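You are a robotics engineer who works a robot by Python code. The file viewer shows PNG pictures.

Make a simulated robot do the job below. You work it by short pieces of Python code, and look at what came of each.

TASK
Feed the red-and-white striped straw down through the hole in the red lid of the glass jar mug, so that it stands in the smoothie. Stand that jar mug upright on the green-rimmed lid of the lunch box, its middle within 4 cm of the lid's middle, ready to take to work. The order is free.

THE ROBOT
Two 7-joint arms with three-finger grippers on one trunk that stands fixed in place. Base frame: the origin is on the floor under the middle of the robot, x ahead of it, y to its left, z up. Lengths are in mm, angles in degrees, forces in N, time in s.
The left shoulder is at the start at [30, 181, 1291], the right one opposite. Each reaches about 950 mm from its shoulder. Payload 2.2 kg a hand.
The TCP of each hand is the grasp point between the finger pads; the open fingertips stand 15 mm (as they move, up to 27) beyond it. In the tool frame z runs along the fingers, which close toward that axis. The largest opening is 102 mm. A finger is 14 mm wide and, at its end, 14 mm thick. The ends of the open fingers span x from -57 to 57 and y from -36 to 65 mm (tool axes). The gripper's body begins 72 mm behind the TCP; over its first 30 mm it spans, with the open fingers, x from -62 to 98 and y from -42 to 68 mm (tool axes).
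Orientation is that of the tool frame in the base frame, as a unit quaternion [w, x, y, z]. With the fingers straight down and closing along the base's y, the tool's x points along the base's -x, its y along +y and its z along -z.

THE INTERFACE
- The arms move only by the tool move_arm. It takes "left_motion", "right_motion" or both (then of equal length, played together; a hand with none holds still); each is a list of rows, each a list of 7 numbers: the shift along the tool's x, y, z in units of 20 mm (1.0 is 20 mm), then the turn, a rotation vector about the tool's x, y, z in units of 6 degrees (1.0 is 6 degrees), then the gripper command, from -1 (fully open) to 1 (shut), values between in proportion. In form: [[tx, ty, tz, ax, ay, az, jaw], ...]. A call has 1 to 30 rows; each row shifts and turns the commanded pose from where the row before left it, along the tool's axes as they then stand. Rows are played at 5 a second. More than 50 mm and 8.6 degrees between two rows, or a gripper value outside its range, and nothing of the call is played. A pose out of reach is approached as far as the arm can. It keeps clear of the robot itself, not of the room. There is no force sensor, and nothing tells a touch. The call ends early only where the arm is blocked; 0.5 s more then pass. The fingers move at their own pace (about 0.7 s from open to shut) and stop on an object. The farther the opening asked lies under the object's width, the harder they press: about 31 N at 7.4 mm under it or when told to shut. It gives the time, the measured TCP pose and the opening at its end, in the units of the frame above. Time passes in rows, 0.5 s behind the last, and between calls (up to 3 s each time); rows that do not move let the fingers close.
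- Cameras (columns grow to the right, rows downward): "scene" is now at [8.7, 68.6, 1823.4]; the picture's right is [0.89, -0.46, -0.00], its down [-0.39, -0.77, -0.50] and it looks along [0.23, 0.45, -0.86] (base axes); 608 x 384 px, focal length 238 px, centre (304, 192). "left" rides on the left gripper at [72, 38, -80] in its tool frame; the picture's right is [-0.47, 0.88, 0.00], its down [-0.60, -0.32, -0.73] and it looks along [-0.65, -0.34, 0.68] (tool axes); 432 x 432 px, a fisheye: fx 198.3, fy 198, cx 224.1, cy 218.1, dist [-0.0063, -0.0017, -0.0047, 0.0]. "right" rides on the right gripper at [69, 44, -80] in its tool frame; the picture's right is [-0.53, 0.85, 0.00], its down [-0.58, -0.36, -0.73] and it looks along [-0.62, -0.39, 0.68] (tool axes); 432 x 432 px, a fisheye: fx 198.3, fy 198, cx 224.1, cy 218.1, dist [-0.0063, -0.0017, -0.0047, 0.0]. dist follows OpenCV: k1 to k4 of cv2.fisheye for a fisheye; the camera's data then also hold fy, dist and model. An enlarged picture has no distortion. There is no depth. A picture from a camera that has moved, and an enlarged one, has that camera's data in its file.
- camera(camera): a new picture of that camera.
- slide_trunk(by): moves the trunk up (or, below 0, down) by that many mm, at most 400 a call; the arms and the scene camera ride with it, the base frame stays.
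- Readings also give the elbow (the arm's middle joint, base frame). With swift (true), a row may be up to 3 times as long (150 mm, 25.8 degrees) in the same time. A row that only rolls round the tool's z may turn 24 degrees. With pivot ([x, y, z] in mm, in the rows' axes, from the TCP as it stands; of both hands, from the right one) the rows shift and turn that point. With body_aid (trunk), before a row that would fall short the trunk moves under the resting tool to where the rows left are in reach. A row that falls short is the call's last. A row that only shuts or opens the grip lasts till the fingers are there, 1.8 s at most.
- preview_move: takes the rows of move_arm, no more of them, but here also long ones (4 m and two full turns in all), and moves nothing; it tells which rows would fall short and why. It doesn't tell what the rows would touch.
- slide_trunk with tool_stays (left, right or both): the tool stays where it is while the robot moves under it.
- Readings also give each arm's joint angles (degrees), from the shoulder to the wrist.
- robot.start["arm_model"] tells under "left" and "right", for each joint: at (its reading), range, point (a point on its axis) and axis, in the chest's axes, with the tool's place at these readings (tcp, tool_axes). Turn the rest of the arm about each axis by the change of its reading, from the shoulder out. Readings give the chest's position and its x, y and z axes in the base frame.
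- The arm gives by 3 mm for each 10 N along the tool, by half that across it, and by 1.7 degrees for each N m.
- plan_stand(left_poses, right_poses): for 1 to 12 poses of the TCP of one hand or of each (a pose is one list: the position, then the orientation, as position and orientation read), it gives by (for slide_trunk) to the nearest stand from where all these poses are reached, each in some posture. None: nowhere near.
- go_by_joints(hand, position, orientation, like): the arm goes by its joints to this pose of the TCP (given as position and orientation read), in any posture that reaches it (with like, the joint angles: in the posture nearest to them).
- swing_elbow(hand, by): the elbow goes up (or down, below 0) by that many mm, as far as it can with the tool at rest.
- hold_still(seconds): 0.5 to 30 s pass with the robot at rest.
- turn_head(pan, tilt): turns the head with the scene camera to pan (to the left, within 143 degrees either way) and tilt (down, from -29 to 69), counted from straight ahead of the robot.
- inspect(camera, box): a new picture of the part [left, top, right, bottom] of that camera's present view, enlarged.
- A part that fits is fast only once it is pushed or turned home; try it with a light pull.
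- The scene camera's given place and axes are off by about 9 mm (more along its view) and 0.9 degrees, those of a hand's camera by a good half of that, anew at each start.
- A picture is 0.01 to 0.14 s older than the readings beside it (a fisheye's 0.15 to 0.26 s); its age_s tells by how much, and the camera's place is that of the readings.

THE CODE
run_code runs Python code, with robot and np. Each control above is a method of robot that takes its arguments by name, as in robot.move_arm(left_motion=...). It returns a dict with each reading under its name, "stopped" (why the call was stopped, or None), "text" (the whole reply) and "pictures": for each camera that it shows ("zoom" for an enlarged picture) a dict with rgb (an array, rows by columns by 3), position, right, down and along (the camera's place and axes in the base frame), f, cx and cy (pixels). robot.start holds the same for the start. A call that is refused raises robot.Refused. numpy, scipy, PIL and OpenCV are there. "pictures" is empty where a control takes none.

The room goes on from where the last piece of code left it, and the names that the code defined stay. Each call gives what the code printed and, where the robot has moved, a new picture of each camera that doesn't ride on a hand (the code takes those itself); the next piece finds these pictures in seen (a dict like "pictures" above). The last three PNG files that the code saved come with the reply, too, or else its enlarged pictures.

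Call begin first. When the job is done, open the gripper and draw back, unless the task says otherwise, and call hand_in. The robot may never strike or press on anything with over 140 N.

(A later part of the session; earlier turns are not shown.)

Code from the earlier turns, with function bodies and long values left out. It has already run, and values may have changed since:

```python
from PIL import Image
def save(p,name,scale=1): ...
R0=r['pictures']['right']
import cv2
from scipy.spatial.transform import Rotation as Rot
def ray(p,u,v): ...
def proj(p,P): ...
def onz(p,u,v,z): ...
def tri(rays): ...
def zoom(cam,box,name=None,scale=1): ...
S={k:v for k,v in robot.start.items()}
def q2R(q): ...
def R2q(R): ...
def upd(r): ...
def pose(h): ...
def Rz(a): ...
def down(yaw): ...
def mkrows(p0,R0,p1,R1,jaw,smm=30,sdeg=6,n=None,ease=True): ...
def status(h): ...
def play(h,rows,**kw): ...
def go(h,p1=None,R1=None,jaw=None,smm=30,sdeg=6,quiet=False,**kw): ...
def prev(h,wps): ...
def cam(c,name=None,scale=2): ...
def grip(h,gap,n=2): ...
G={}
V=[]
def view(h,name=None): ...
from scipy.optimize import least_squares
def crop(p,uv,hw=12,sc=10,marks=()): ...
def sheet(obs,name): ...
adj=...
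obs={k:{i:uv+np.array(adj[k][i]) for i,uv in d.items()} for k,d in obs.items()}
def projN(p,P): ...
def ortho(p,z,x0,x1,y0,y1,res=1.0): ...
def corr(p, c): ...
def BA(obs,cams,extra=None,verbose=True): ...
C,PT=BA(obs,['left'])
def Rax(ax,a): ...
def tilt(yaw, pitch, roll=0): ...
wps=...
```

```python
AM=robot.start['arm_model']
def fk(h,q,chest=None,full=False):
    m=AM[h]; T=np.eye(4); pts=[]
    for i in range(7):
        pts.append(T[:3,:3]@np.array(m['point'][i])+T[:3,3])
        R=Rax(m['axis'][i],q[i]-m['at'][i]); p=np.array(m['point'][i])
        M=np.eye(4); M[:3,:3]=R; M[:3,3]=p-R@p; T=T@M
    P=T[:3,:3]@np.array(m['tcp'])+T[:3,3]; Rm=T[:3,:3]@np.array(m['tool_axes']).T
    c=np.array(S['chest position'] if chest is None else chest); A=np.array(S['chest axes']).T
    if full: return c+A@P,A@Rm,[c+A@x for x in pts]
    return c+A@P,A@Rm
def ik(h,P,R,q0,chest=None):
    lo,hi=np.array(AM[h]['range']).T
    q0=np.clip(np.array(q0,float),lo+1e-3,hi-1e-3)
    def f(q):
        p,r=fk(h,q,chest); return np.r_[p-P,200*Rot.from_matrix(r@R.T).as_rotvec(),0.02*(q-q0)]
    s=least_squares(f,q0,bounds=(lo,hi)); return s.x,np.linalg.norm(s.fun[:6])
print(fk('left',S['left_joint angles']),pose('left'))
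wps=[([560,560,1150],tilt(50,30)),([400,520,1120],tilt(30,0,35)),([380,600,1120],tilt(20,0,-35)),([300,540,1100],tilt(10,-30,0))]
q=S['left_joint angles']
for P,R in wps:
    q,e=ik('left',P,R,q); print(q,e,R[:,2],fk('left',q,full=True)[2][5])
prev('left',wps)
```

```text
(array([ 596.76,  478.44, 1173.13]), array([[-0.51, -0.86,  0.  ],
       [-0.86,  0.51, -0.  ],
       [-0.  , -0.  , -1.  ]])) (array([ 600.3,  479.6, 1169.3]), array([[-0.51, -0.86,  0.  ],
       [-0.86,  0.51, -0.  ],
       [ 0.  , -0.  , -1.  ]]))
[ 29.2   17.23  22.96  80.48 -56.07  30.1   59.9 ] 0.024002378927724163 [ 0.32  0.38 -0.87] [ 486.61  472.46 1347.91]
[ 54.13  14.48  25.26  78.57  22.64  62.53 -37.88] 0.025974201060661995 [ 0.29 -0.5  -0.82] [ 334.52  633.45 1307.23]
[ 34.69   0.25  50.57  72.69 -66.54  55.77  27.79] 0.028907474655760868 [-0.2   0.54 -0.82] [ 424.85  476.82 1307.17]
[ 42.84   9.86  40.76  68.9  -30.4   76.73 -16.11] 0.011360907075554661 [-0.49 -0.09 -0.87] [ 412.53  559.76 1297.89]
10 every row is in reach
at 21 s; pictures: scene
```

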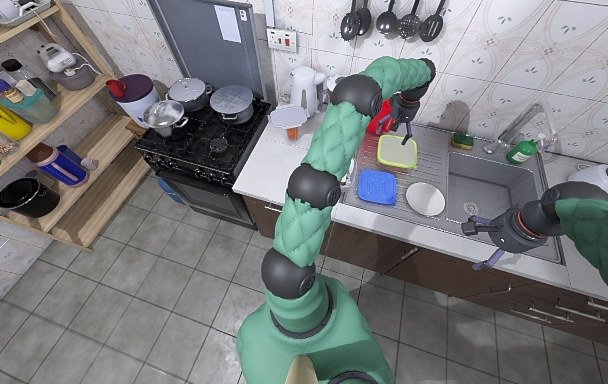

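```python
n0=len(V)
for P,R in wps:
    go('left',P,R,sdeg=7); upd(robot.hold_still(seconds=0.5)); view('left')
im=np.vstack([np.hstack([V[n0]['rgb'],V[n0+1]['rgb']]),np.hstack([V[n0+2]['rgb'],V[n0+3]['rgb']])])
Image.fromarray(im).resize((1296,1296),Image.LANCZOS).save('g.png')
new={k:{} for k in obs}
for k in obs:
    for i in range(n0,n0+4):
        new[k][i]=proj(corr(V[i],C['left']),PT[k])
sheet(new,'s.png')
```

```text
left p [ 560.2  560.8 1150.3] x [-0.56 -0.66 -0.5 ] z [ 0.32  0.39 -0.87] gap 99.7 j [29.0, 18.5, 18.5, 84.4, -57.8, 29.9, 62.0] elb [205.9, 377.1, 1542.8] t 22.7
left p [ 400.3  519.8 1118.7] x [-0.86 -0.5  -0.  ] z [ 0.29 -0.5  -0.82] gap 99.7 j [54.1, 21.9, 8.3, 90.6, 23.4, 60.1, -39.0] elb [144.1, 439.4, 1535.0] t 25.7
left p [ 379.3  602.6 1122.3] x [-0.94 -0.34 -0.01] z [-0.19  0.54 -0.82] gap 99.7 j [34.8, 17.4, 14.9, 98.6, -71.9, 52.8, 36.6] elb [185.0, 388.9, 1550.1] t 29.4
left p [ 301.1  537.6 1101.1] x [-0.85 -0.15  0.5 ] z [-0.5  -0.08 -0.86] gap 99.7 j [42.4, 25.0, 7.9, 92.8, -31.7, 71.5, -12.4] elb [188.2, 420.3, 1530.3] t 32.2
at 33 s; pictures: scene, g.png, s.png
```

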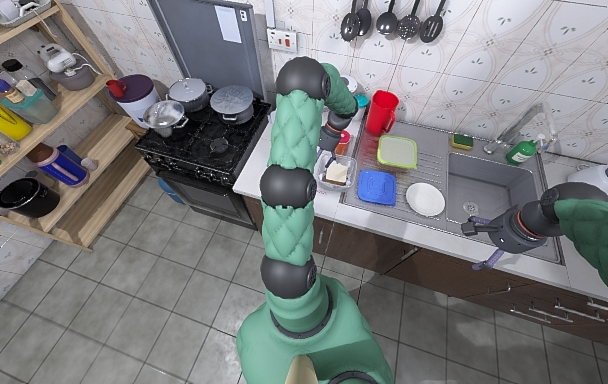

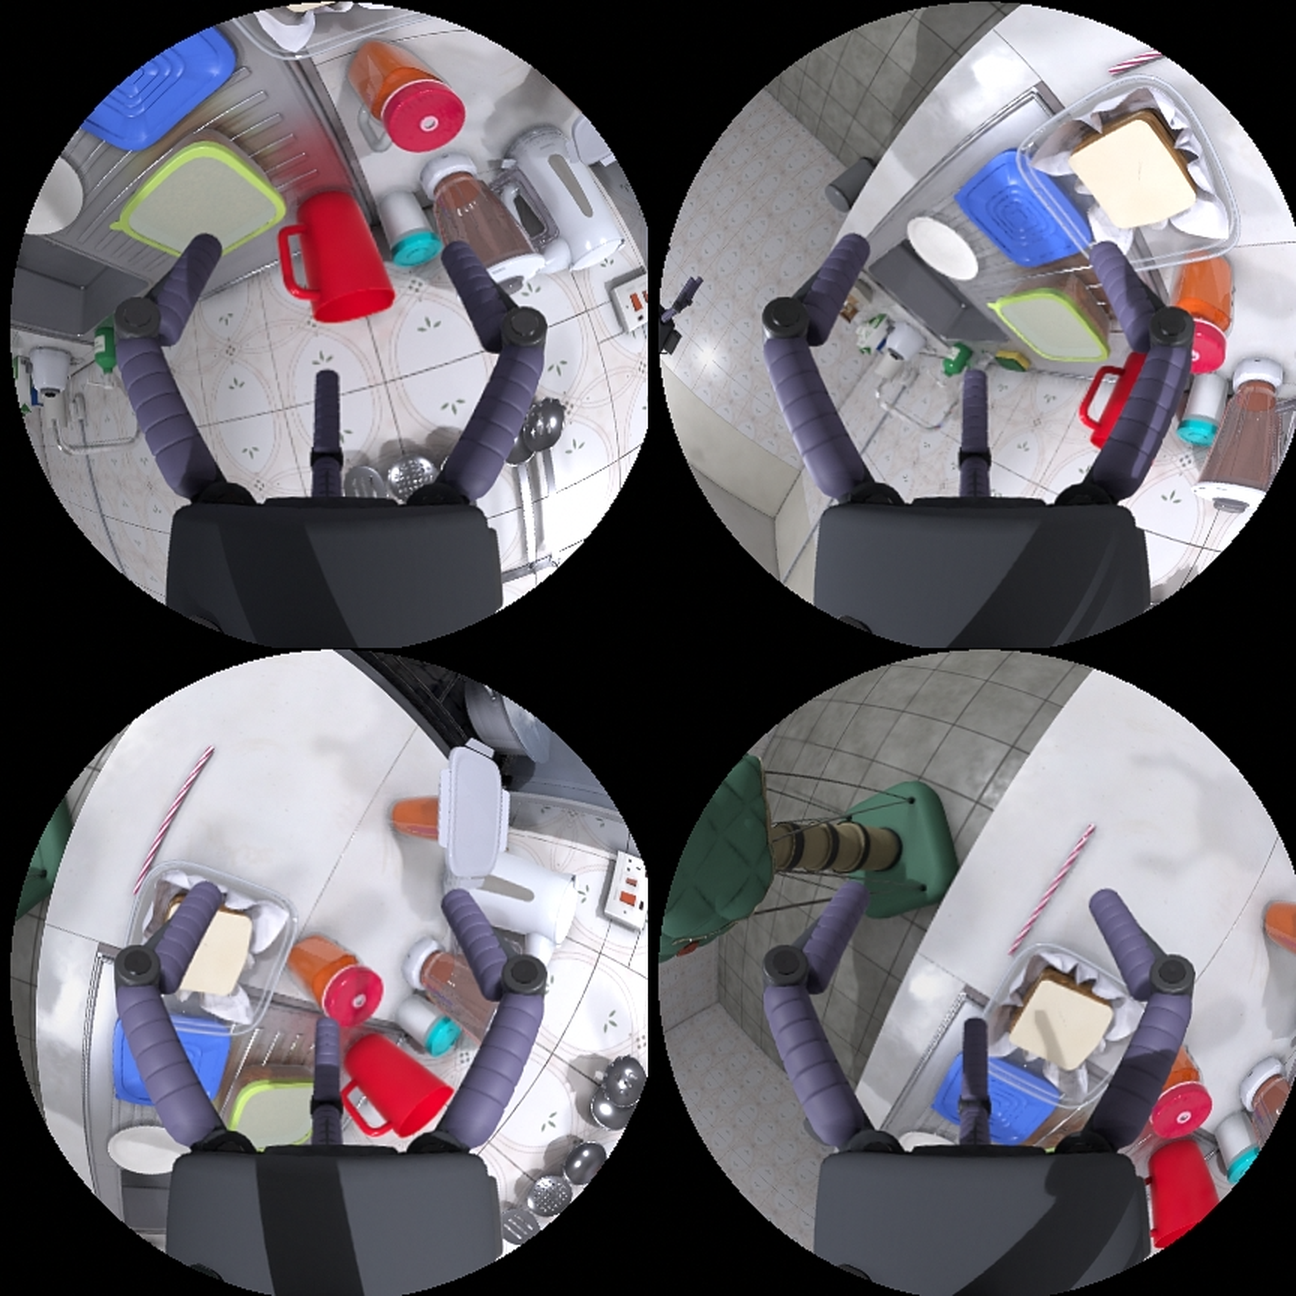

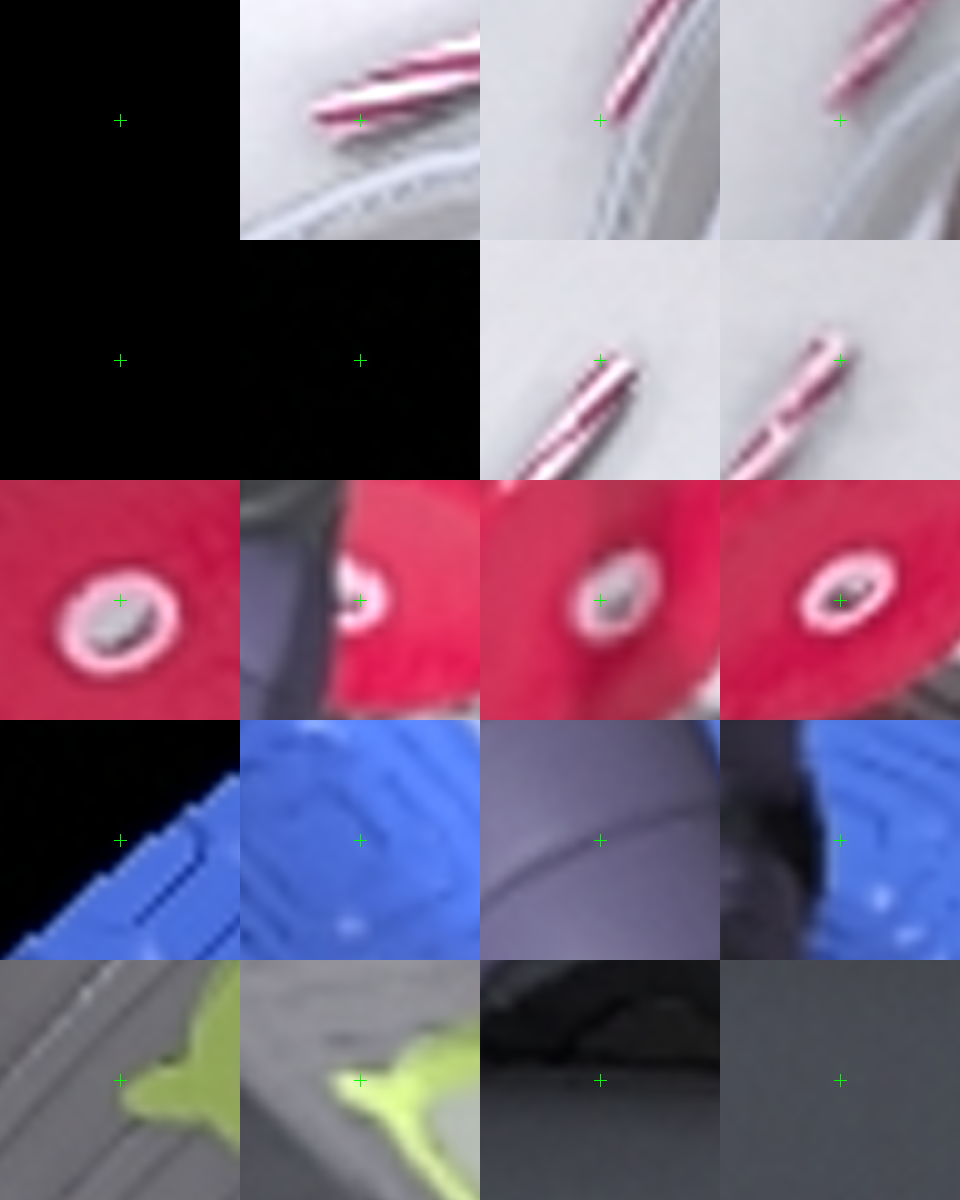

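```python
add={'A':{7:(-4,0.3),8:(1.2,0),9:(-0.5,-1.5)},'B':{8:(2.8,0.2),9:(0,-2.2)},'hole':{6:(-0.2,2.3),8:(1.5,-0.6),9:(0.8,-0.8)},'blue':{7:(-2.3,-0.3)},'tab':{6:(0.5,1.5),7:(-2.2,0)}}
for k,d in add.items():
    for i,a in d.items(): obs[k][i]=new[k][i]+np.array(a)
C,PT=BA(obs,['left'])
for p in V:
    print((p['tR'].T@(p['position']-p['tp'])), p['tR'].T@p['along']*100, p['age_s'])
```

```text
{'left': array([ 2.11, -0.12, -8.57,  0.24,  0.32,  0.26])} sd [1.17 1.1  0.69 0.14 0.15 0.1 ] rms 0.9648482920084065
A [349.63 506.6  866.76] [0.6  0.69 2.43] [[0.5, 0.1], [-0.4, 0.2], [-1.0, -0.3], [-0.2, 0.4], [0.3, -0.3], [0.4, -0.6], [-0.1, 0.1]]
B [219.97 638.73 865.4 ] [0.95 0.87 3.25] [[0.4, -0.5], [-0.0, 0.3], [0.5, -0.0], [-0.7, -0.6], [-0.1, 0.4], [-0.3, -0.6], [0.1, 0.4]]
hole [529.06 682.88 993.85] [0.92 1.08 1.49] [[0.5, -0.1], [-0.3, 0.3], [0.6, 0.4], [-0.8, -1.0], [-0.1, -0.1], [0.8, -0.2], [-0.4, 0.0]]
blue [582.37 427.84 869.33] [1.47 0.98 2.47] [[1.0, -0.2], [-1.2, 0.1], [0.7, 0.3], [0.2, 0.1], [-1.5, -1.0], [0.2, 0.2]]
tab [770.42 401.51 920.99] [3.32 1.26 2.96] [[0.2, -0.1], [-0.7, 0.0], [-0.3, 0.2], [0.1, 0.4], [0.1, -0.0], [-0.1, 0.2], [0.6, -0.2]]
[ 71.06  38.34 -79.44] [-64.58 -34.14  68.31] 0.186
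[ 72.21  36.95 -81.5 ] [-64.58 -34.26  68.23] 0.186
[ 73.02  37.76 -79.73] [-64.95 -34.04  68.  ] 0.181
[ 71.63  38.85 -80.49] [-64.73 -34.11  68.16] 0.201
[ 71.74  37.32 -79.59] [-64.74 -34.04  68.19] 0.205
[ 69.7   39.53 -80.6 ] [-64.98 -33.98  67.99] 0.209
[ 71.88  39.52 -79.88] [-64.82 -34.15  68.07] 0.198
[ 71.86  37.11 -81.09] [-64.57 -33.86  68.44] 0.184
[ 71.01  37.4  -77.8 ] [-64.63 -34.01  68.3 ] 0.2
[ 72.39  39.55 -78.78] [-64.7  -33.85  68.31] 0.204
at 33 s; pictures: none, as the robot has not moved
```

```python
def toolcam(h,ps):
    pos=np.mean([p['tR'].T@(p['position']-p['tp']) for p in ps],0)
    A=Rot.from_matrix([p['tR'].T@np.stack([p['right'],p['down'],p['along']],1) for p in ps]).mean().as_matrix()
    q={k:ps[0][k] for k in ('f','fy','cx','cy','dist','model')}
    q['position']=pos; q['right'],q['down'],q['along']=A.T
    return q
TC=toolcam('left',V); print(TC)
TCc=corr(TC,C['left']); print(TCc)
def fing(img,gap,tc,zs=(15,20,25),sc=4):
    im=cv2.resize(img.astype(np.uint8),None,fx=sc,fy=sc,interpolation=cv2.INTER_CUBIC)
    r=gap/2+7
    for a in (90,210,330):
        c=np.array([r*np.cos(np.radians(a)),r*np.sin(np.radians(a))])
        for z,col in zip(zs,[(255,0,0),(0,255,0),(0,255,255)]):
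            t=np.linspace(0,2*np.pi,40)
            pts=np.stack([c[0]+6*np.cos(t),c[1]+6*np.sin(t),np.full(40,z)],1)
            cv2.polylines(im,[(projN(tc,pts)*sc*16).astype(np.int32)],True,col,1,cv2.LINE_AA,4)
    return im[140*sc:270*sc,110*sc:330*sc]
ims=[fing(V[1]['rgb'],99.7,TCc)]+[fing(G[g][0]['rgb'],G[g][2],TCc) for g in (40,15,0)]
Image.fromarray(np.vstack([np.hstack(ims[:2]),np.hstack(ims[2:])])).save('f.png')
```

```text
{'f': 198.3, 'fy': 198.0, 'cx': 224.1, 'cy': 218.1, 'dist': array([-0.01, -0.  , -0.  ,  0.  ]), 'model': 'fisheye', 'position': array([ 71.65,  38.23, -79.89]), 'right': array([-0.47,  0.88, -0.  ]), 'down': array([-0.6 , -0.32, -0.73]), 'along': array([-0.65, -0.34,  0.68])}
{'f': 198.3, 'fy': 198.0, 'cx': 224.1, 'cy': 218.1, 'dist': array([-0.01, -0.  , -0.  ,  0.  ]), 'model': 'fisheye', 'position': array([ 76.29,  43.06, -85.65]), 'right': array([-0.46,  0.89, -0.01]), 'down': array([-0.6 , -0.32, -0.73]), 'along': array([-0.65, -0.33,  0.69])}
at 33 s; pictures: f.png
```

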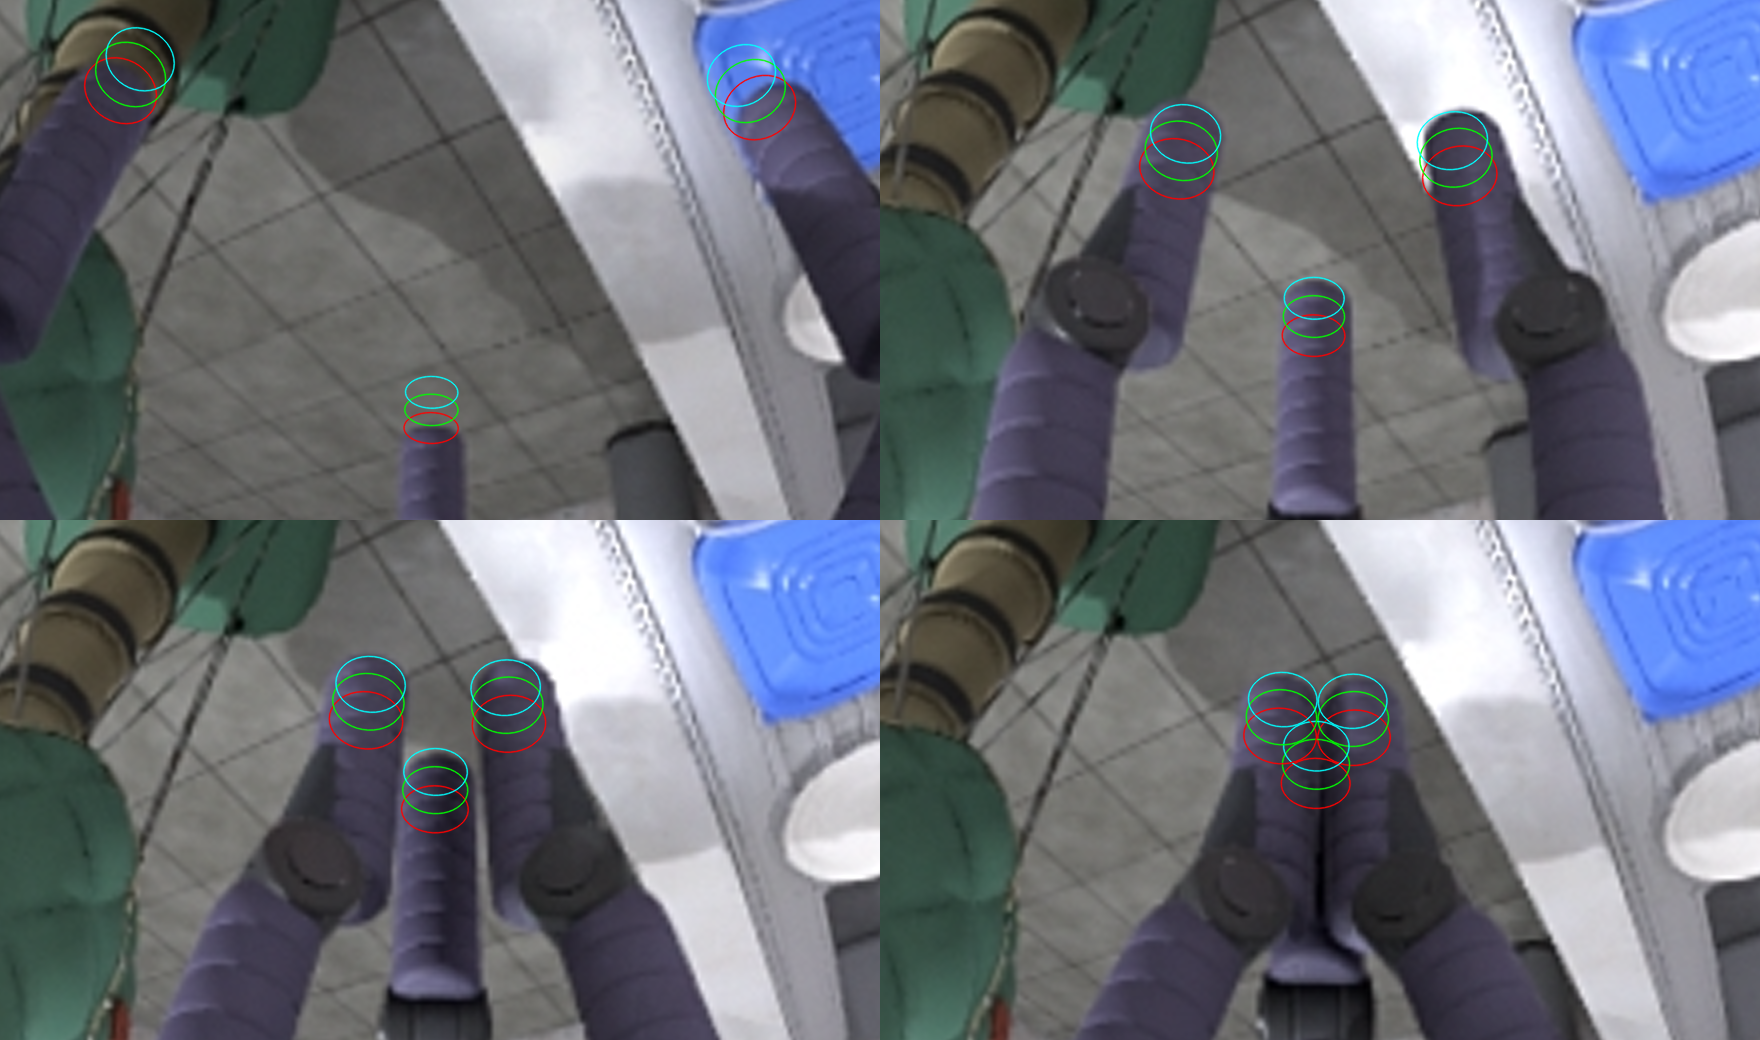

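```python
go('left',[400,600,1140],down(30))
go('left',[529,683,1110],down(40)); upd(robot.hold_still(seconds=0.5))
p=view('left','l.png')
pc=corr(p,C['left'])
uv=proj(pc,[529,683,960]); print(uv)
z=zoom('left',[uv[0]-50,uv[1]-50,uv[0]+50,uv[1]+50],'z.png',2); zj=corr(z,C['left'])
print(z['f'],z['cx'],z['cy'])
```

```text
left p [ 398.9  602.3 1137. ] x [-0.87 -0.5   0.  ] z [-0. -0. -1.] gap 99.7 j [45.1, 21.7, 5.4, 87.3, -17.6, 52.5, -6.0] elb [161.5, 415.5, 1552.8] t 35.0
left p [ 528.7  684.4 1110.8] x [-0.76 -0.64 -0.  ] z [ 0.  0. -1.] gap 99.7 j [42.4, 55.6, -5.7, 42.6, -15.2, 73.8, 0.3] elb [264.1, 451.3, 1401.8] t 37.2
[219.95 126.01]
621.6 237.1 566.0
at 38 s; pictures: scene, l.png, z.png
```

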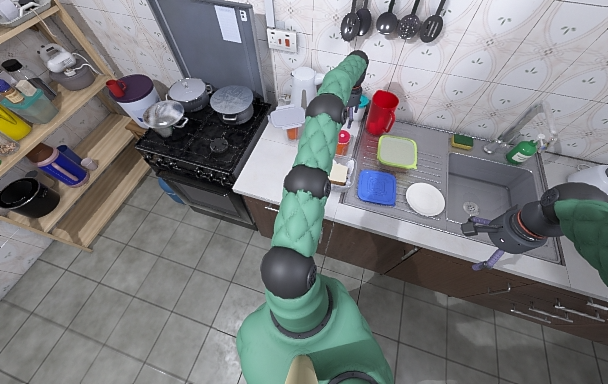

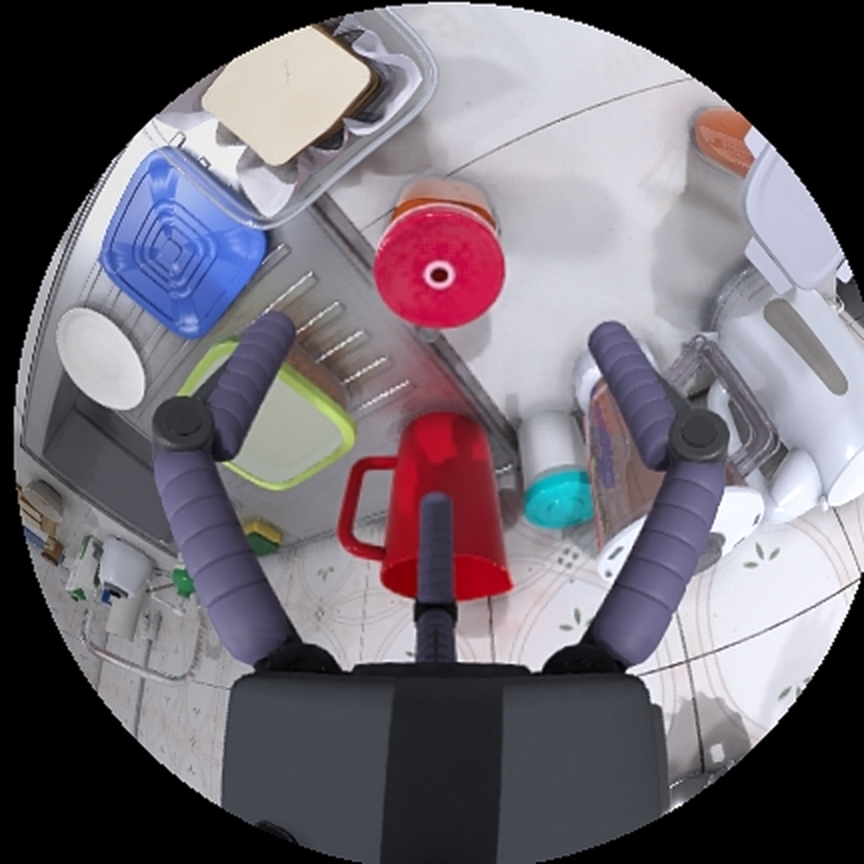

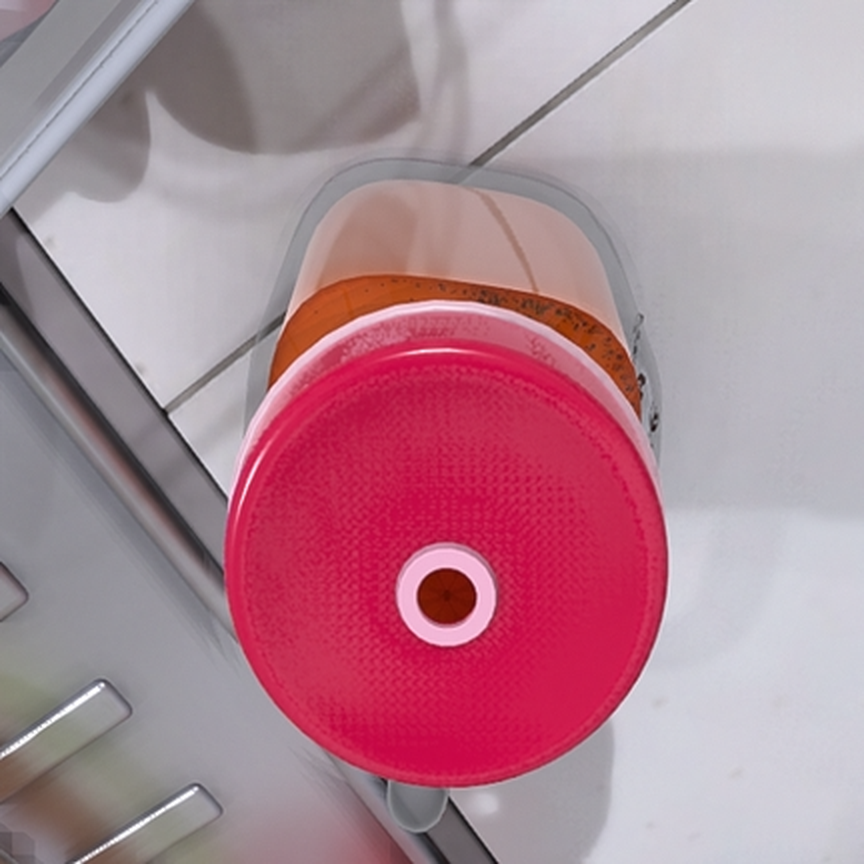

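```python
def grid(im,x0,x1,y0,y1,res,step):
    im=im.copy()
    for x in np.arange(np.ceil(x0/step)*step,x1,step):
        u=int(round((x-x0)/res)); cv2.line(im,(u,0),(u,im.shape[0]),(0,160,0),1); cv2.putText(im,str(int(x)),(u+2,12),0,0.4,(0,0,255),1)
    for y in np.arange(np.ceil(y0/step)*step,y1,step):
        v=int(round((y1-y)/res)); cv2.line(im,(0,v),(im.shape[1],v),(0,160,0),1); cv2.putText(im,str(int(y)),(2,v-2),0,0.4,(0,0,255),1)
    return im
def og(p,z,c,hw,res,step):
    b=(c[0]-hw,c[0]+hw,c[1]-hw,c[1]+hw); return grid(ortho(p,z,*b,res),*b,res,step)
ims=[og(zj,z,(530,680),70,0.25,20) for z in (993,955,866)]
Image.fromarray(np.hstack(ims)).save('o.png')
ims=[og(corr(V[i],C['left']),925,(740,520),130,0.5,20) for i in (0,5,6)]
Image.fromarray(np.hstack(ims)).save('o2.png')
print(onz(zj,446.5/2,594/2,994), [onz(zj,u/2,v/2,994) for u,v in [(417,596),(477,596),(397,596),(497,596)]],[onz(zj,u/2,v/2,990) for u,v in [(226,565),(668,565)]])
```

```text
[529.98 683.48 994.  ] [array([531.33, 678.8 , 994.  ]), array([529.23, 688.44, 994.  ]), array([532.03, 675.59, 994.  ]), array([528.53, 691.66, 994.  ])] [array([534.71, 647.44, 990.  ]), array([519.24, 718.53, 990.  ])]
at 38 s; pictures: o.png, o2.png
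```

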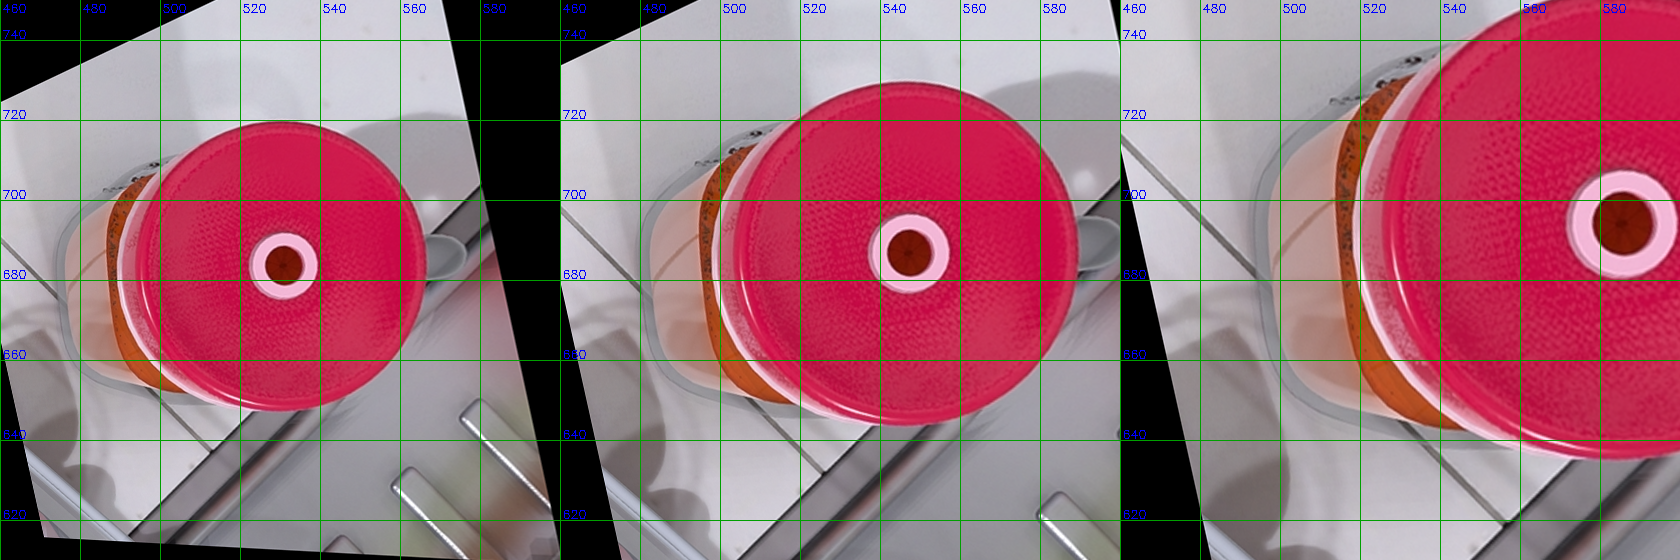

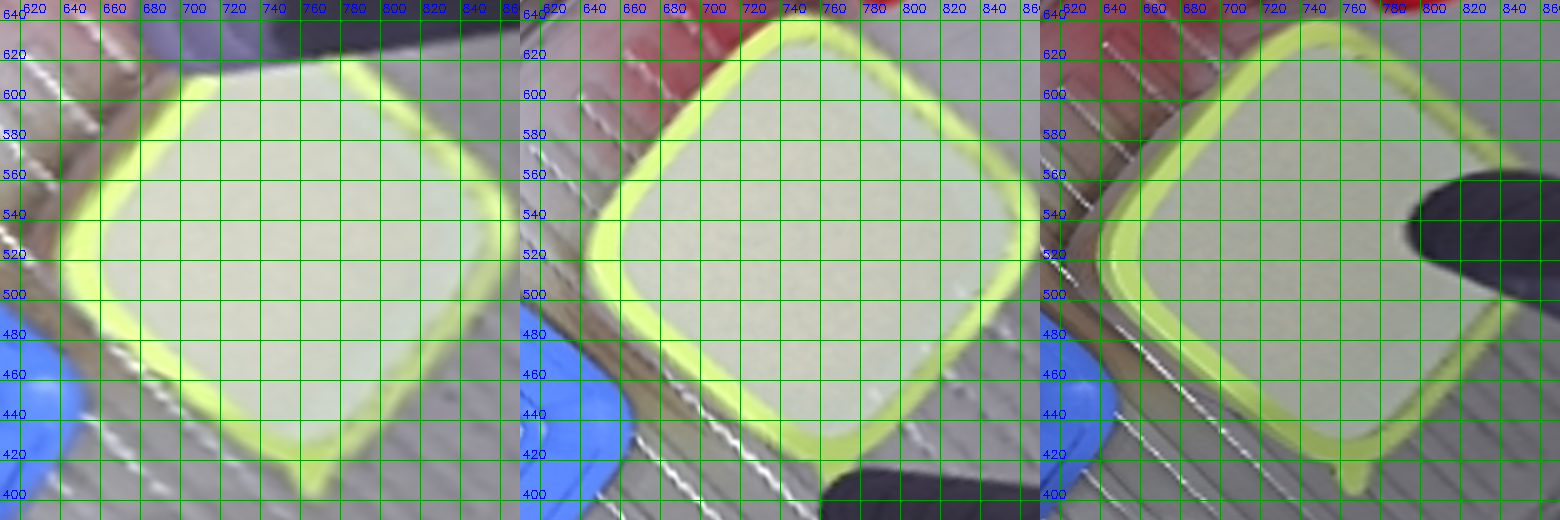

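```python
prev('left',[([650,560,1110],down(20)),([757,528,1110],down(20)),([757,528,1020],down(20))])
print(robot.plan_stand(left_poses=[[757,528,1020]+R2q(down(20)),[757,528,1100]+R2q(down(20)),[530,683,955]+R2q(down(30))])['text'])
for dz in (0,-50,-100,50,100):
    ch=np.array(S['chest position'])+[0,0,dz]
    print(dz,ik('left',np.array([757,528,1020]),down(20),S['left_joint angles'],ch),ik('left',np.array([757,528,1100]),down(20),S['left_joint angles'],ch))
```

```text
4 left hand would fall short: row 3, 4 (row 3: the arm is stretched; short by 109.0 mm and 0.0 degrees; no clear posture reaches the last pose from here; with body_aid the robot looks for a place from which the rows are in reach)
by: None
0 (array([ 25.26,  84.99, -11.49,  17.78, -18.77,  69.06,  -3.38]), np.float64(53.06765249203799)) (array([ 23.36,  79.27, -11.48,  17.78, -18.81,  75.11,  -3.43]), np.float64(52.42260065348334))
-50 (array([ 24.08,  81.41, -11.49,  17.78, -18.77,  72.98,  -3.42]), np.float64(52.007020389137914)) (array([ 22.15,  75.73, -11.49,  17.78, -18.96,  78.3 ,  -3.43]), np.float64(54.83875711988169))
-100 (array([ 22.88,  77.85, -11.49,  17.78, -18.86,  76.44,  -3.43]), np.float64(53.132168865381125)) (array([ 20.91,  72.24, -11.49,  17.78, -19.21,  81.  ,  -3.41]), np.float64(59.37349756600092))
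50 (array([ 26.44,  88.6 , -11.49,  17.78, -18.88,  64.69,  -3.32]), np.float64(56.36389611357512)) (array([ 24.55,  82.84, -11.49,  17.78, -18.76,  71.46,  -3.41]), np.float64(52.166441277048435))
100 (array([ 27.62,  92.2 , -11.49,  17.78, -19.09,  59.93,  -3.23]), np.float64(61.96066859829133)) (array([ 25.74,  86.43, -11.48,  17.78, -18.8 ,  67.36,  -3.36]), np.float64(54.11465600323652))
at 38 s; pictures: scene
```

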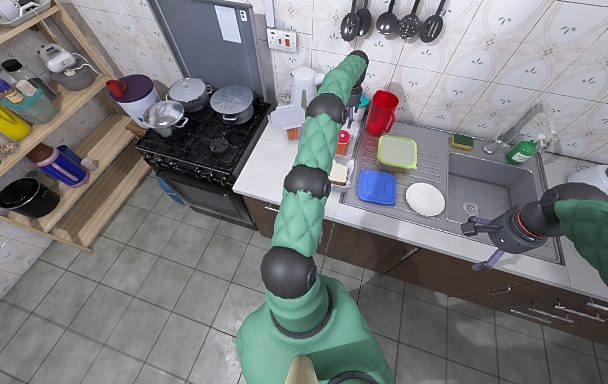

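```python
rows=[]
for z in (925,950):
    rows.append(np.hstack([og(corr(V[i],C['left']),z,(450,600),160,0.6,40) for i in (0,2,4)]))
Image.fromarray(np.vstack(rows)).save('o.png')
# elevation of the jar on a vertical plane through its axis
def elev(p,c,z0,z1,hw,res):
    d=np.array([c[0],c[1],0.])-p['position']; d[2]=0; d/=np.linalg.norm(d); s=np.array([d[1],-d[0],0])
    us=np.arange(-hw,hw,res); zs_=np.arange(z1,z0,-res); U,Z=np.meshgrid(us,zs_)
    P=np.array([c[0],c[1],0.])+U.ravel()[:,None]*s+Z.ravel()[:,None]*np.array([0,0,1.])
    uv=projN(p,P)-0.5
    im=cv2.remap(p['rgb'].astype(np.uint8),uv[:,0].reshape(U.shape).astype(np.float32),uv[:,1].reshape(U.shape).astype(np.float32),cv2.INTER_CUBIC)
    print('view dir',d)
    return grid(im,-hw,hw,z0,z1,res,20)
Image.fromarray(np.hstack([elev(corr(V[i],C['left']),(529.5,683.3),820,1050,80,0.35) for i in (3,4,5,6)])).save('e.png')
```

```text
view dir [0.83 0.55 0.  ]
view dir [0.3  0.95 0.  ]
view dir [0.02 1.   0.  ]
view dir [0.38 0.92 0.  ]
at 38 s; pictures: o.png, e.png
```

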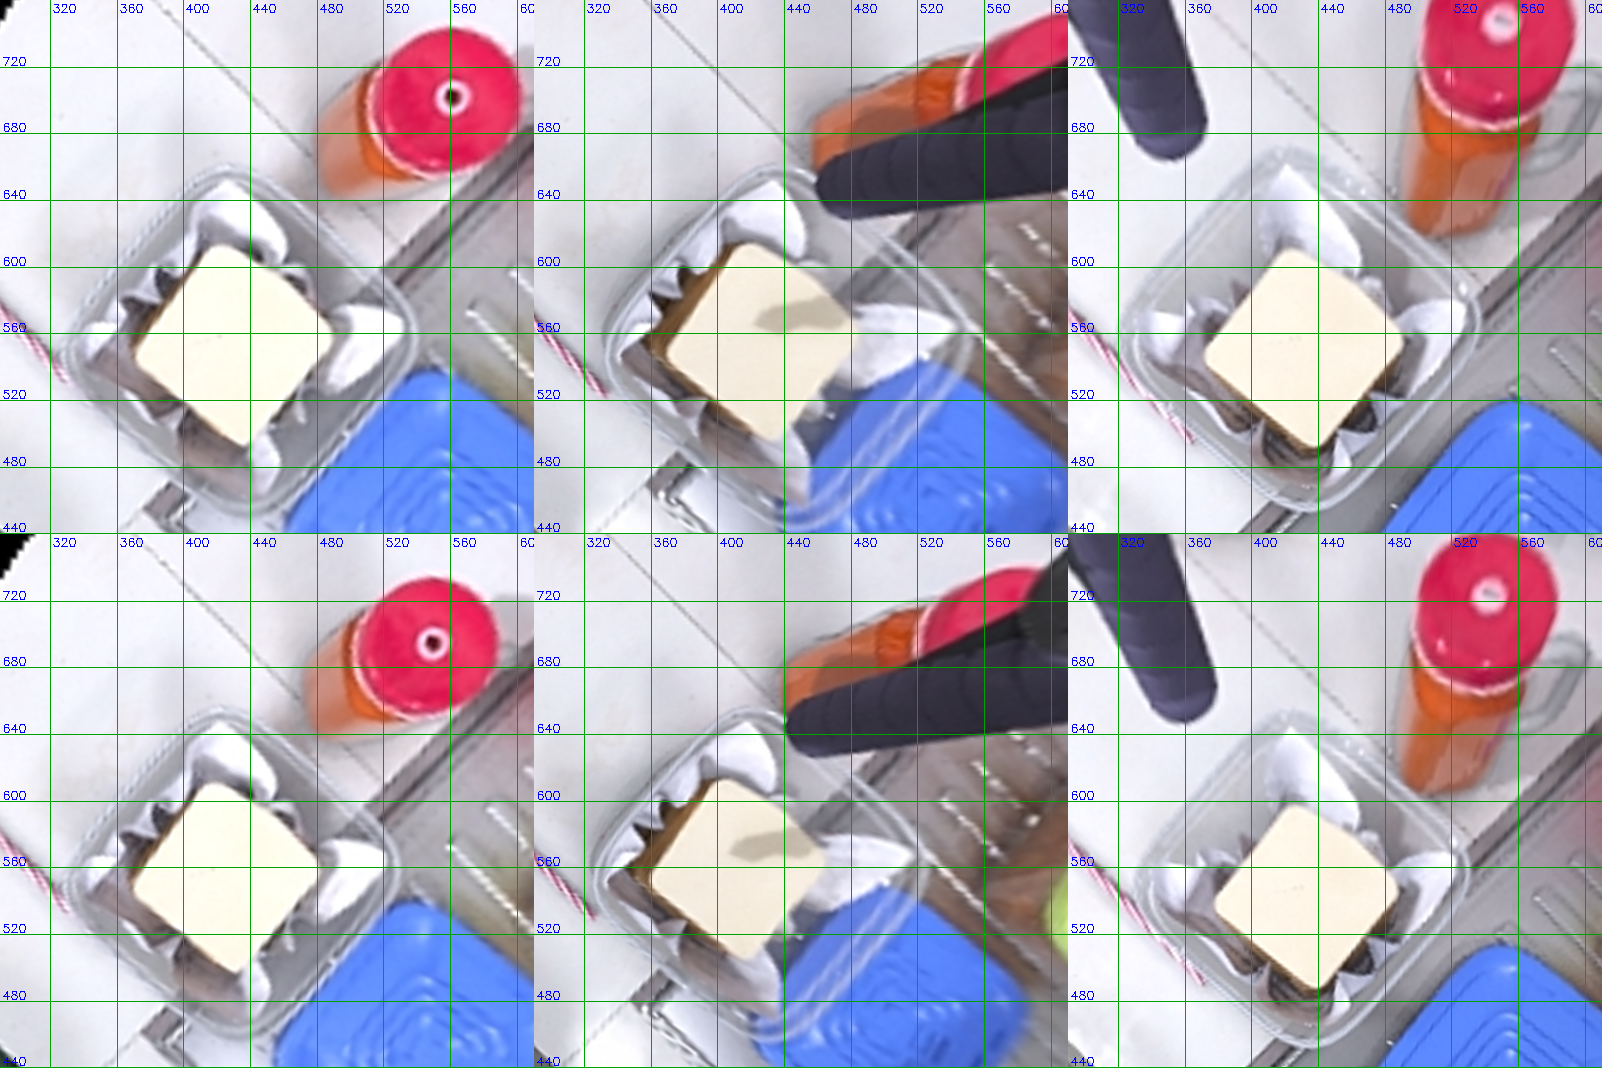

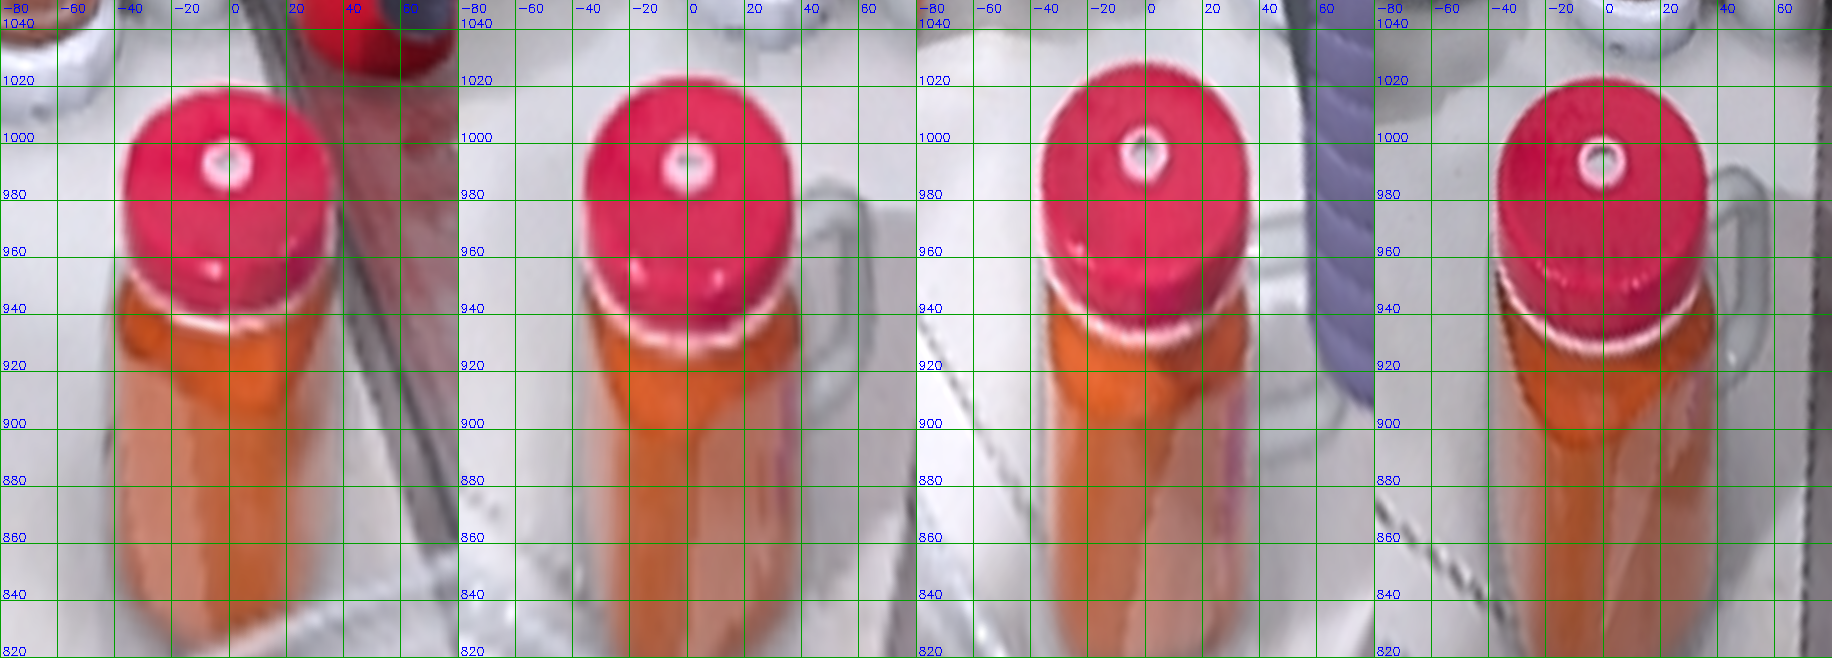

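```python
def pinchR(psi,th,opt):
    yaw={1:psi+30,2:psi-90,3:psi+150}[opt]
    ax=np.array([np.sin(np.radians(psi)),-np.cos(np.radians(psi)),0])
    return Rax(ax,th)@down(yaw)
def upfar(psi,th):
    a,b=np.radians([psi,th]); return np.array([np.cos(b)*np.cos(a),np.cos(b)*np.sin(a),np.sin(b)])
def track(h,wps,q=None,chest=None,p0=None,R0=None,show=True):
    q=np.array(S[h+'_joint angles'] if q is None else q,float)
    if p0 is None: p0,R0=fk(h,q,chest)
    for P,R in wps:
        P=np.array(P,float); rv=Rot.from_matrix(R0.T@R).as_rotvec()
        n=max(1,int(max(np.linalg.norm(P-p0)/40,np.degrees(np.linalg.norm(rv))/10))); em=0; m6=999
        for t in np.linspace(0,1,n+1)[1:]:
            q,e=ik(h,p0+(P-p0)*t,R0@Rot.from_rotvec(rv*t).as_matrix(),q,chest); em=max(em,e); m6=min(m6,abs(q[5]))
        if show: print(P,np.round(q),'err %.1f min|j6| %.0f'%(em,m6))
        p0,R0=P,R
    return q
JC=np.array([529.5,683.3])
for opt in (2,3):
    th=45
    R=pinchR(5,th,opt); print(R[:,2])
    T=np.r_[JC,938]+25.5*upfar(5,th)
    R2=pinchR(10,th,opt); T2=np.array([752,526,938+65])+25.5*upfar(10,th)
    w=[([450,640,1130],pinchR(5,10,opt)),(T-150*R[:,2],R),(T,R),(T+[0,0,130],R),(T2+[0,0,65],R2),(T2,R2)]
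    track('left',w); prev('left',w)
```

```text
[ 0.7   0.06 -0.71]
[ 450.  640. 1130.] [  47.   29.    3.   80.   -9.   47. -129.] err 0.0 min|j6| 47
[ 441.8   675.63 1062.1 ] [  61.    3.   95.    2.   39.   46. -172.] err 8.4 min|j6| 31
[547.46 684.87 956.03] [  55.   38.   65.    2.   40.   37. -172.] err 8.5 min|j6| 37
[ 547.46  684.87 1086.03] [  53.   18.   73.    7.   35.   42. -165.] err 0.0 min|j6| 38
[ 769.76  529.13 1086.03] [  29.   43.   49.    8.    2.   28. -118.] err 0.0 min|j6| 28
[ 769.76  529.13 1021.03] [  30.   52.   47.    6.    6.   25. -123.] err 0.0 min|j6| 25
13 left hand would fall short: row 8, 9 (row 8: joint 3, 4, 7 at its end (1 is at the shoulder); short by 4.0 mm and 2.0 degrees; another posture of the arm reaches the last pose; with body_aid the robot looks for a place from which the rows are in reach)
[ 0.7   0.06 -0.71]
[ 450.  640. 1130.] [ 47.  27.   6.  78.  -9.  47. 111.] err 0.0 min|j6| 47
[ 441.8   675.63 1062.1 ] [62. 18. 34. 72. 68. 31. 31.] err 0.0 min|j6| 27
[547.46 684.87 956.03] [56. 44. 26. 53. 66. 27. 37.] err 0.0 min|j6| 27
[ 547.46  684.87 1086.03] [53. 31. 21. 65. 54. 28. 52.] err 0.0 min|j6| 27
[ 769.76  529.13 1086.03] [ 29.  54.   4.  57.   4.  14. 119.] err 0.0 min|j6| 13
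[ 769.76  529.13 1021.03] [ 30.  60.   6.  52.  13.  11. 110.] err 0.0 min|j6| 11
12 every row is in reach
at 38 s; pictures: scene
```

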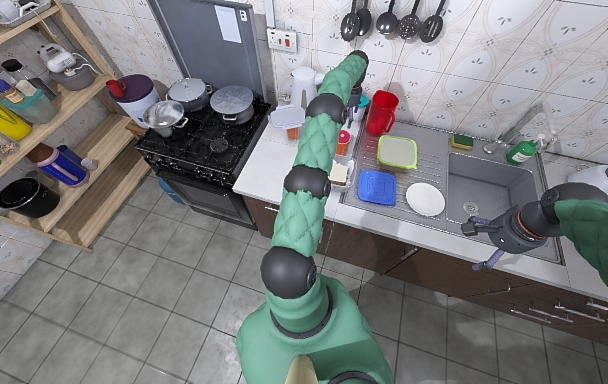

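```python
R0['tp']=np.array(robot.start['right_position']); R0['tR']=q2R(robot.start['right_orientation']); R0['hand']='right'
TR=toolcam('right',[R0]); print(TR)
def lookpose(tc,campos,target,roll=0,pix=(224,110)):
    # tool pose with its camera at campos and target at pix; roll 0: picture's down is world up (camera under the hand)
    _,d=ray(tc,*pix); e=tc['down']-d*(tc['down']@d); e/=np.linalg.norm(e)
    A=np.stack([d,e,np.cross(d,e)],1)
    w=np.array(target,float)-campos; w/=np.linalg.norm(w); u=np.array([0,0,1.])-w*w[2]; u/=np.linalg.norm(u)
    u=Rax(w,roll)@u
    B=np.stack([w,u,np.cross(w,u)],1); R=B@A.T
    return np.array(campos,float)-R@tc['position'],R
for cp,roll in [([640,230,1090],0),([640,230,1090],60),([640,230,1090],-60),([600,250,1050],0)]:
    P,R=lookpose(TR,cp,[757,528,950],roll); print(cp,roll,P,R[:,2],P-228*R[:,2])
    track('right',[(P,R)])
```

```text
{'f': 198.3, 'fy': 198.0, 'cx': 224.1, 'cy': 218.1, 'dist': array([-0.01, -0.  , -0.  ,  0.  ]), 'model': 'fisheye', 'position': array([ 69.25,  45.26, -80.36]), 'right': array([-0.53,  0.85,  0.  ]), 'down': array([-0.58, -0.36, -0.73]), 'along': array([-0.62, -0.39,  0.68])}
[640, 230, 1090] 0 [ 682.97  336.22 1103.16] [ 0.28  0.72 -0.63] [ 618.93  171.76 1247.5 ]
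[ 682.97  336.22 1103.16] [ -28.   74.   18.   34.   34.   29. -102.] err 0.0 min|j6| 18
[640, 230, 1090] 60 [ 724.75  306.9  1075.67] [ 0.08  0.86 -0.51] [ 705.52  111.42 1191.43]
[ 724.75  306.9  1075.67] [-20. 105. -11.  18.  43.  54. -52.] err 11.6 min|j6| 34
[640, 230, 1090] -60 [ 631.61  344.35 1077.54] [ 0.52  0.69 -0.51] [ 513.28  188.14 1194.08]
[ 631.61  344.35 1077.54] [ -33.   55.   72.    2. -139.  -10.   16.] err 0.0 min|j6| 0
[600, 250, 1050] 0 [ 656.34  347.35 1075.51] [ 0.41  0.73 -0.55] [ 562.78  180.71 1199.85]
[ 656.34  347.35 1075.51] [-30.  79.  -2.  66. -85. -13.  21.] err 0.0 min|j6| 0
at 38 s; pictures: none, as the robot has not moved
```

```python
go('left',[450,640,1200],down(80),sdeg=8)
r=upd(robot.slide_trunk(by=-90)); status('left'); status('right'); print(S['chest position'])
P,R=lookpose(TR,[620,230,1100],[757,528,940],0)
prev('right',[(P,R)]); track('right',[(P,R)])
```

```text
left p [ 449.8  637.6 1200.4] x [-0.17 -0.99  0.  ] z [-0. -0. -1.] gap 99.7 j [42.3, 29.1, 0.5, 70.0, -15.8, 67.4, 42.2] elb [189.8, 421.8, 1532.4] t 39.5
left p [ 450.3  639.2 1110.8] x [-0.17 -0.99  0.  ] z [-0. -0. -1.] gap 99.7 j [42.3, 33.4, -8.5, 74.6, -15.9, 67.4, 42.3] elb [190.1, 425.2, 1442.5] t 41.3
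right p [ 494.2   23.9 1145.5] x [-1.  0.  0.] z [-0.  0. -1.] gap 99.6 j [-28.6, 23.2, 20.4, 84.7, -19.8, 62.9, 39.4] elb [232.6, -171.9, 1500.8] t 41.3
[4.0, 2.7, 1199.8]
5 every row is in reach
[ 669.12  334.02 1108.38] [-32.  64.  13.  45.  21.  30. -85.] err 0.0 min|j6| 24
at 41 s; pictures: scene
```

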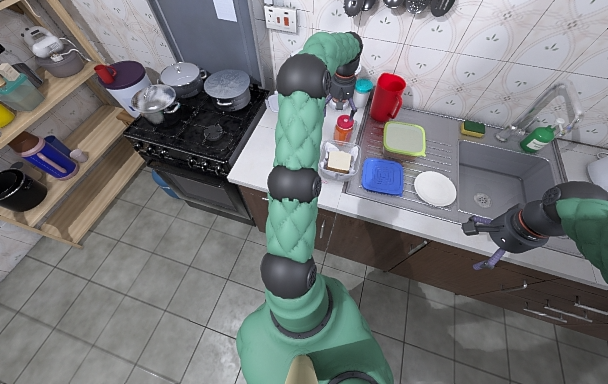

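```python
V.append(R0); iR0=len(V)-1; n0=len(V)
go('right',[520,300,1130],down(60),sdeg=8); upd(robot.hold_still(seconds=0.5)); view('right')
go('right',[600,300,1110],down(115),sdeg=8); upd(robot.hold_still(seconds=0.5)); view('right')
go('right',P,R,sdeg=7); upd(robot.hold_still(seconds=0.5)); view('right')
idx=[iR0,n0,n0+1,n0+2]; print(idx)
im=np.vstack([np.hstack([V[idx[0]]['rgb'],V[idx[1]]['rgb']]),np.hstack([V[idx[2]]['rgb'],V[idx[3]]['rgb']])])
Image.fromarray(im).resize((1296,1296),Image.LANCZOS).save('g.png')
new={k:{i:proj(V[i],PT[k]) for i in idx} for k in obs}
sheet(new,'s.png')
```

```text
right p [ 519.6  299.6 1132.6] x [-0.5  -0.86 -0.  ] z [ 0.  0. -1.] gap 99.6 j [-46.0, 69.0, 3.9, 39.1, -13.9, 82.6, -10.3] elb [283.6, 37.6, 1374.3] t 45.2
right p [ 560.6  299.4 1121.3] x [-0.04 -1.    0.  ] z [-0. -0. -1.] gap 99.6 j [-43.5, 91.9, -11.2, 17.2, -14.5, 96.1, -44.0] elb [303.6, 68.8, 1276.5] t 47.6
right p [ 667.6  329.7 1108.5] x [ 0.25 -0.73 -0.63] z [ 0.31  0.68 -0.66] gap 99.6 j [-32.2, 63.3, 9.0, 52.6, 23.3, 27.4, -87.1] elb [331.4, -36.3, 1366.6] t 50.6
[11, 12, 13, 14]
at 51 s; pictures: scene, g.png, s.png
```

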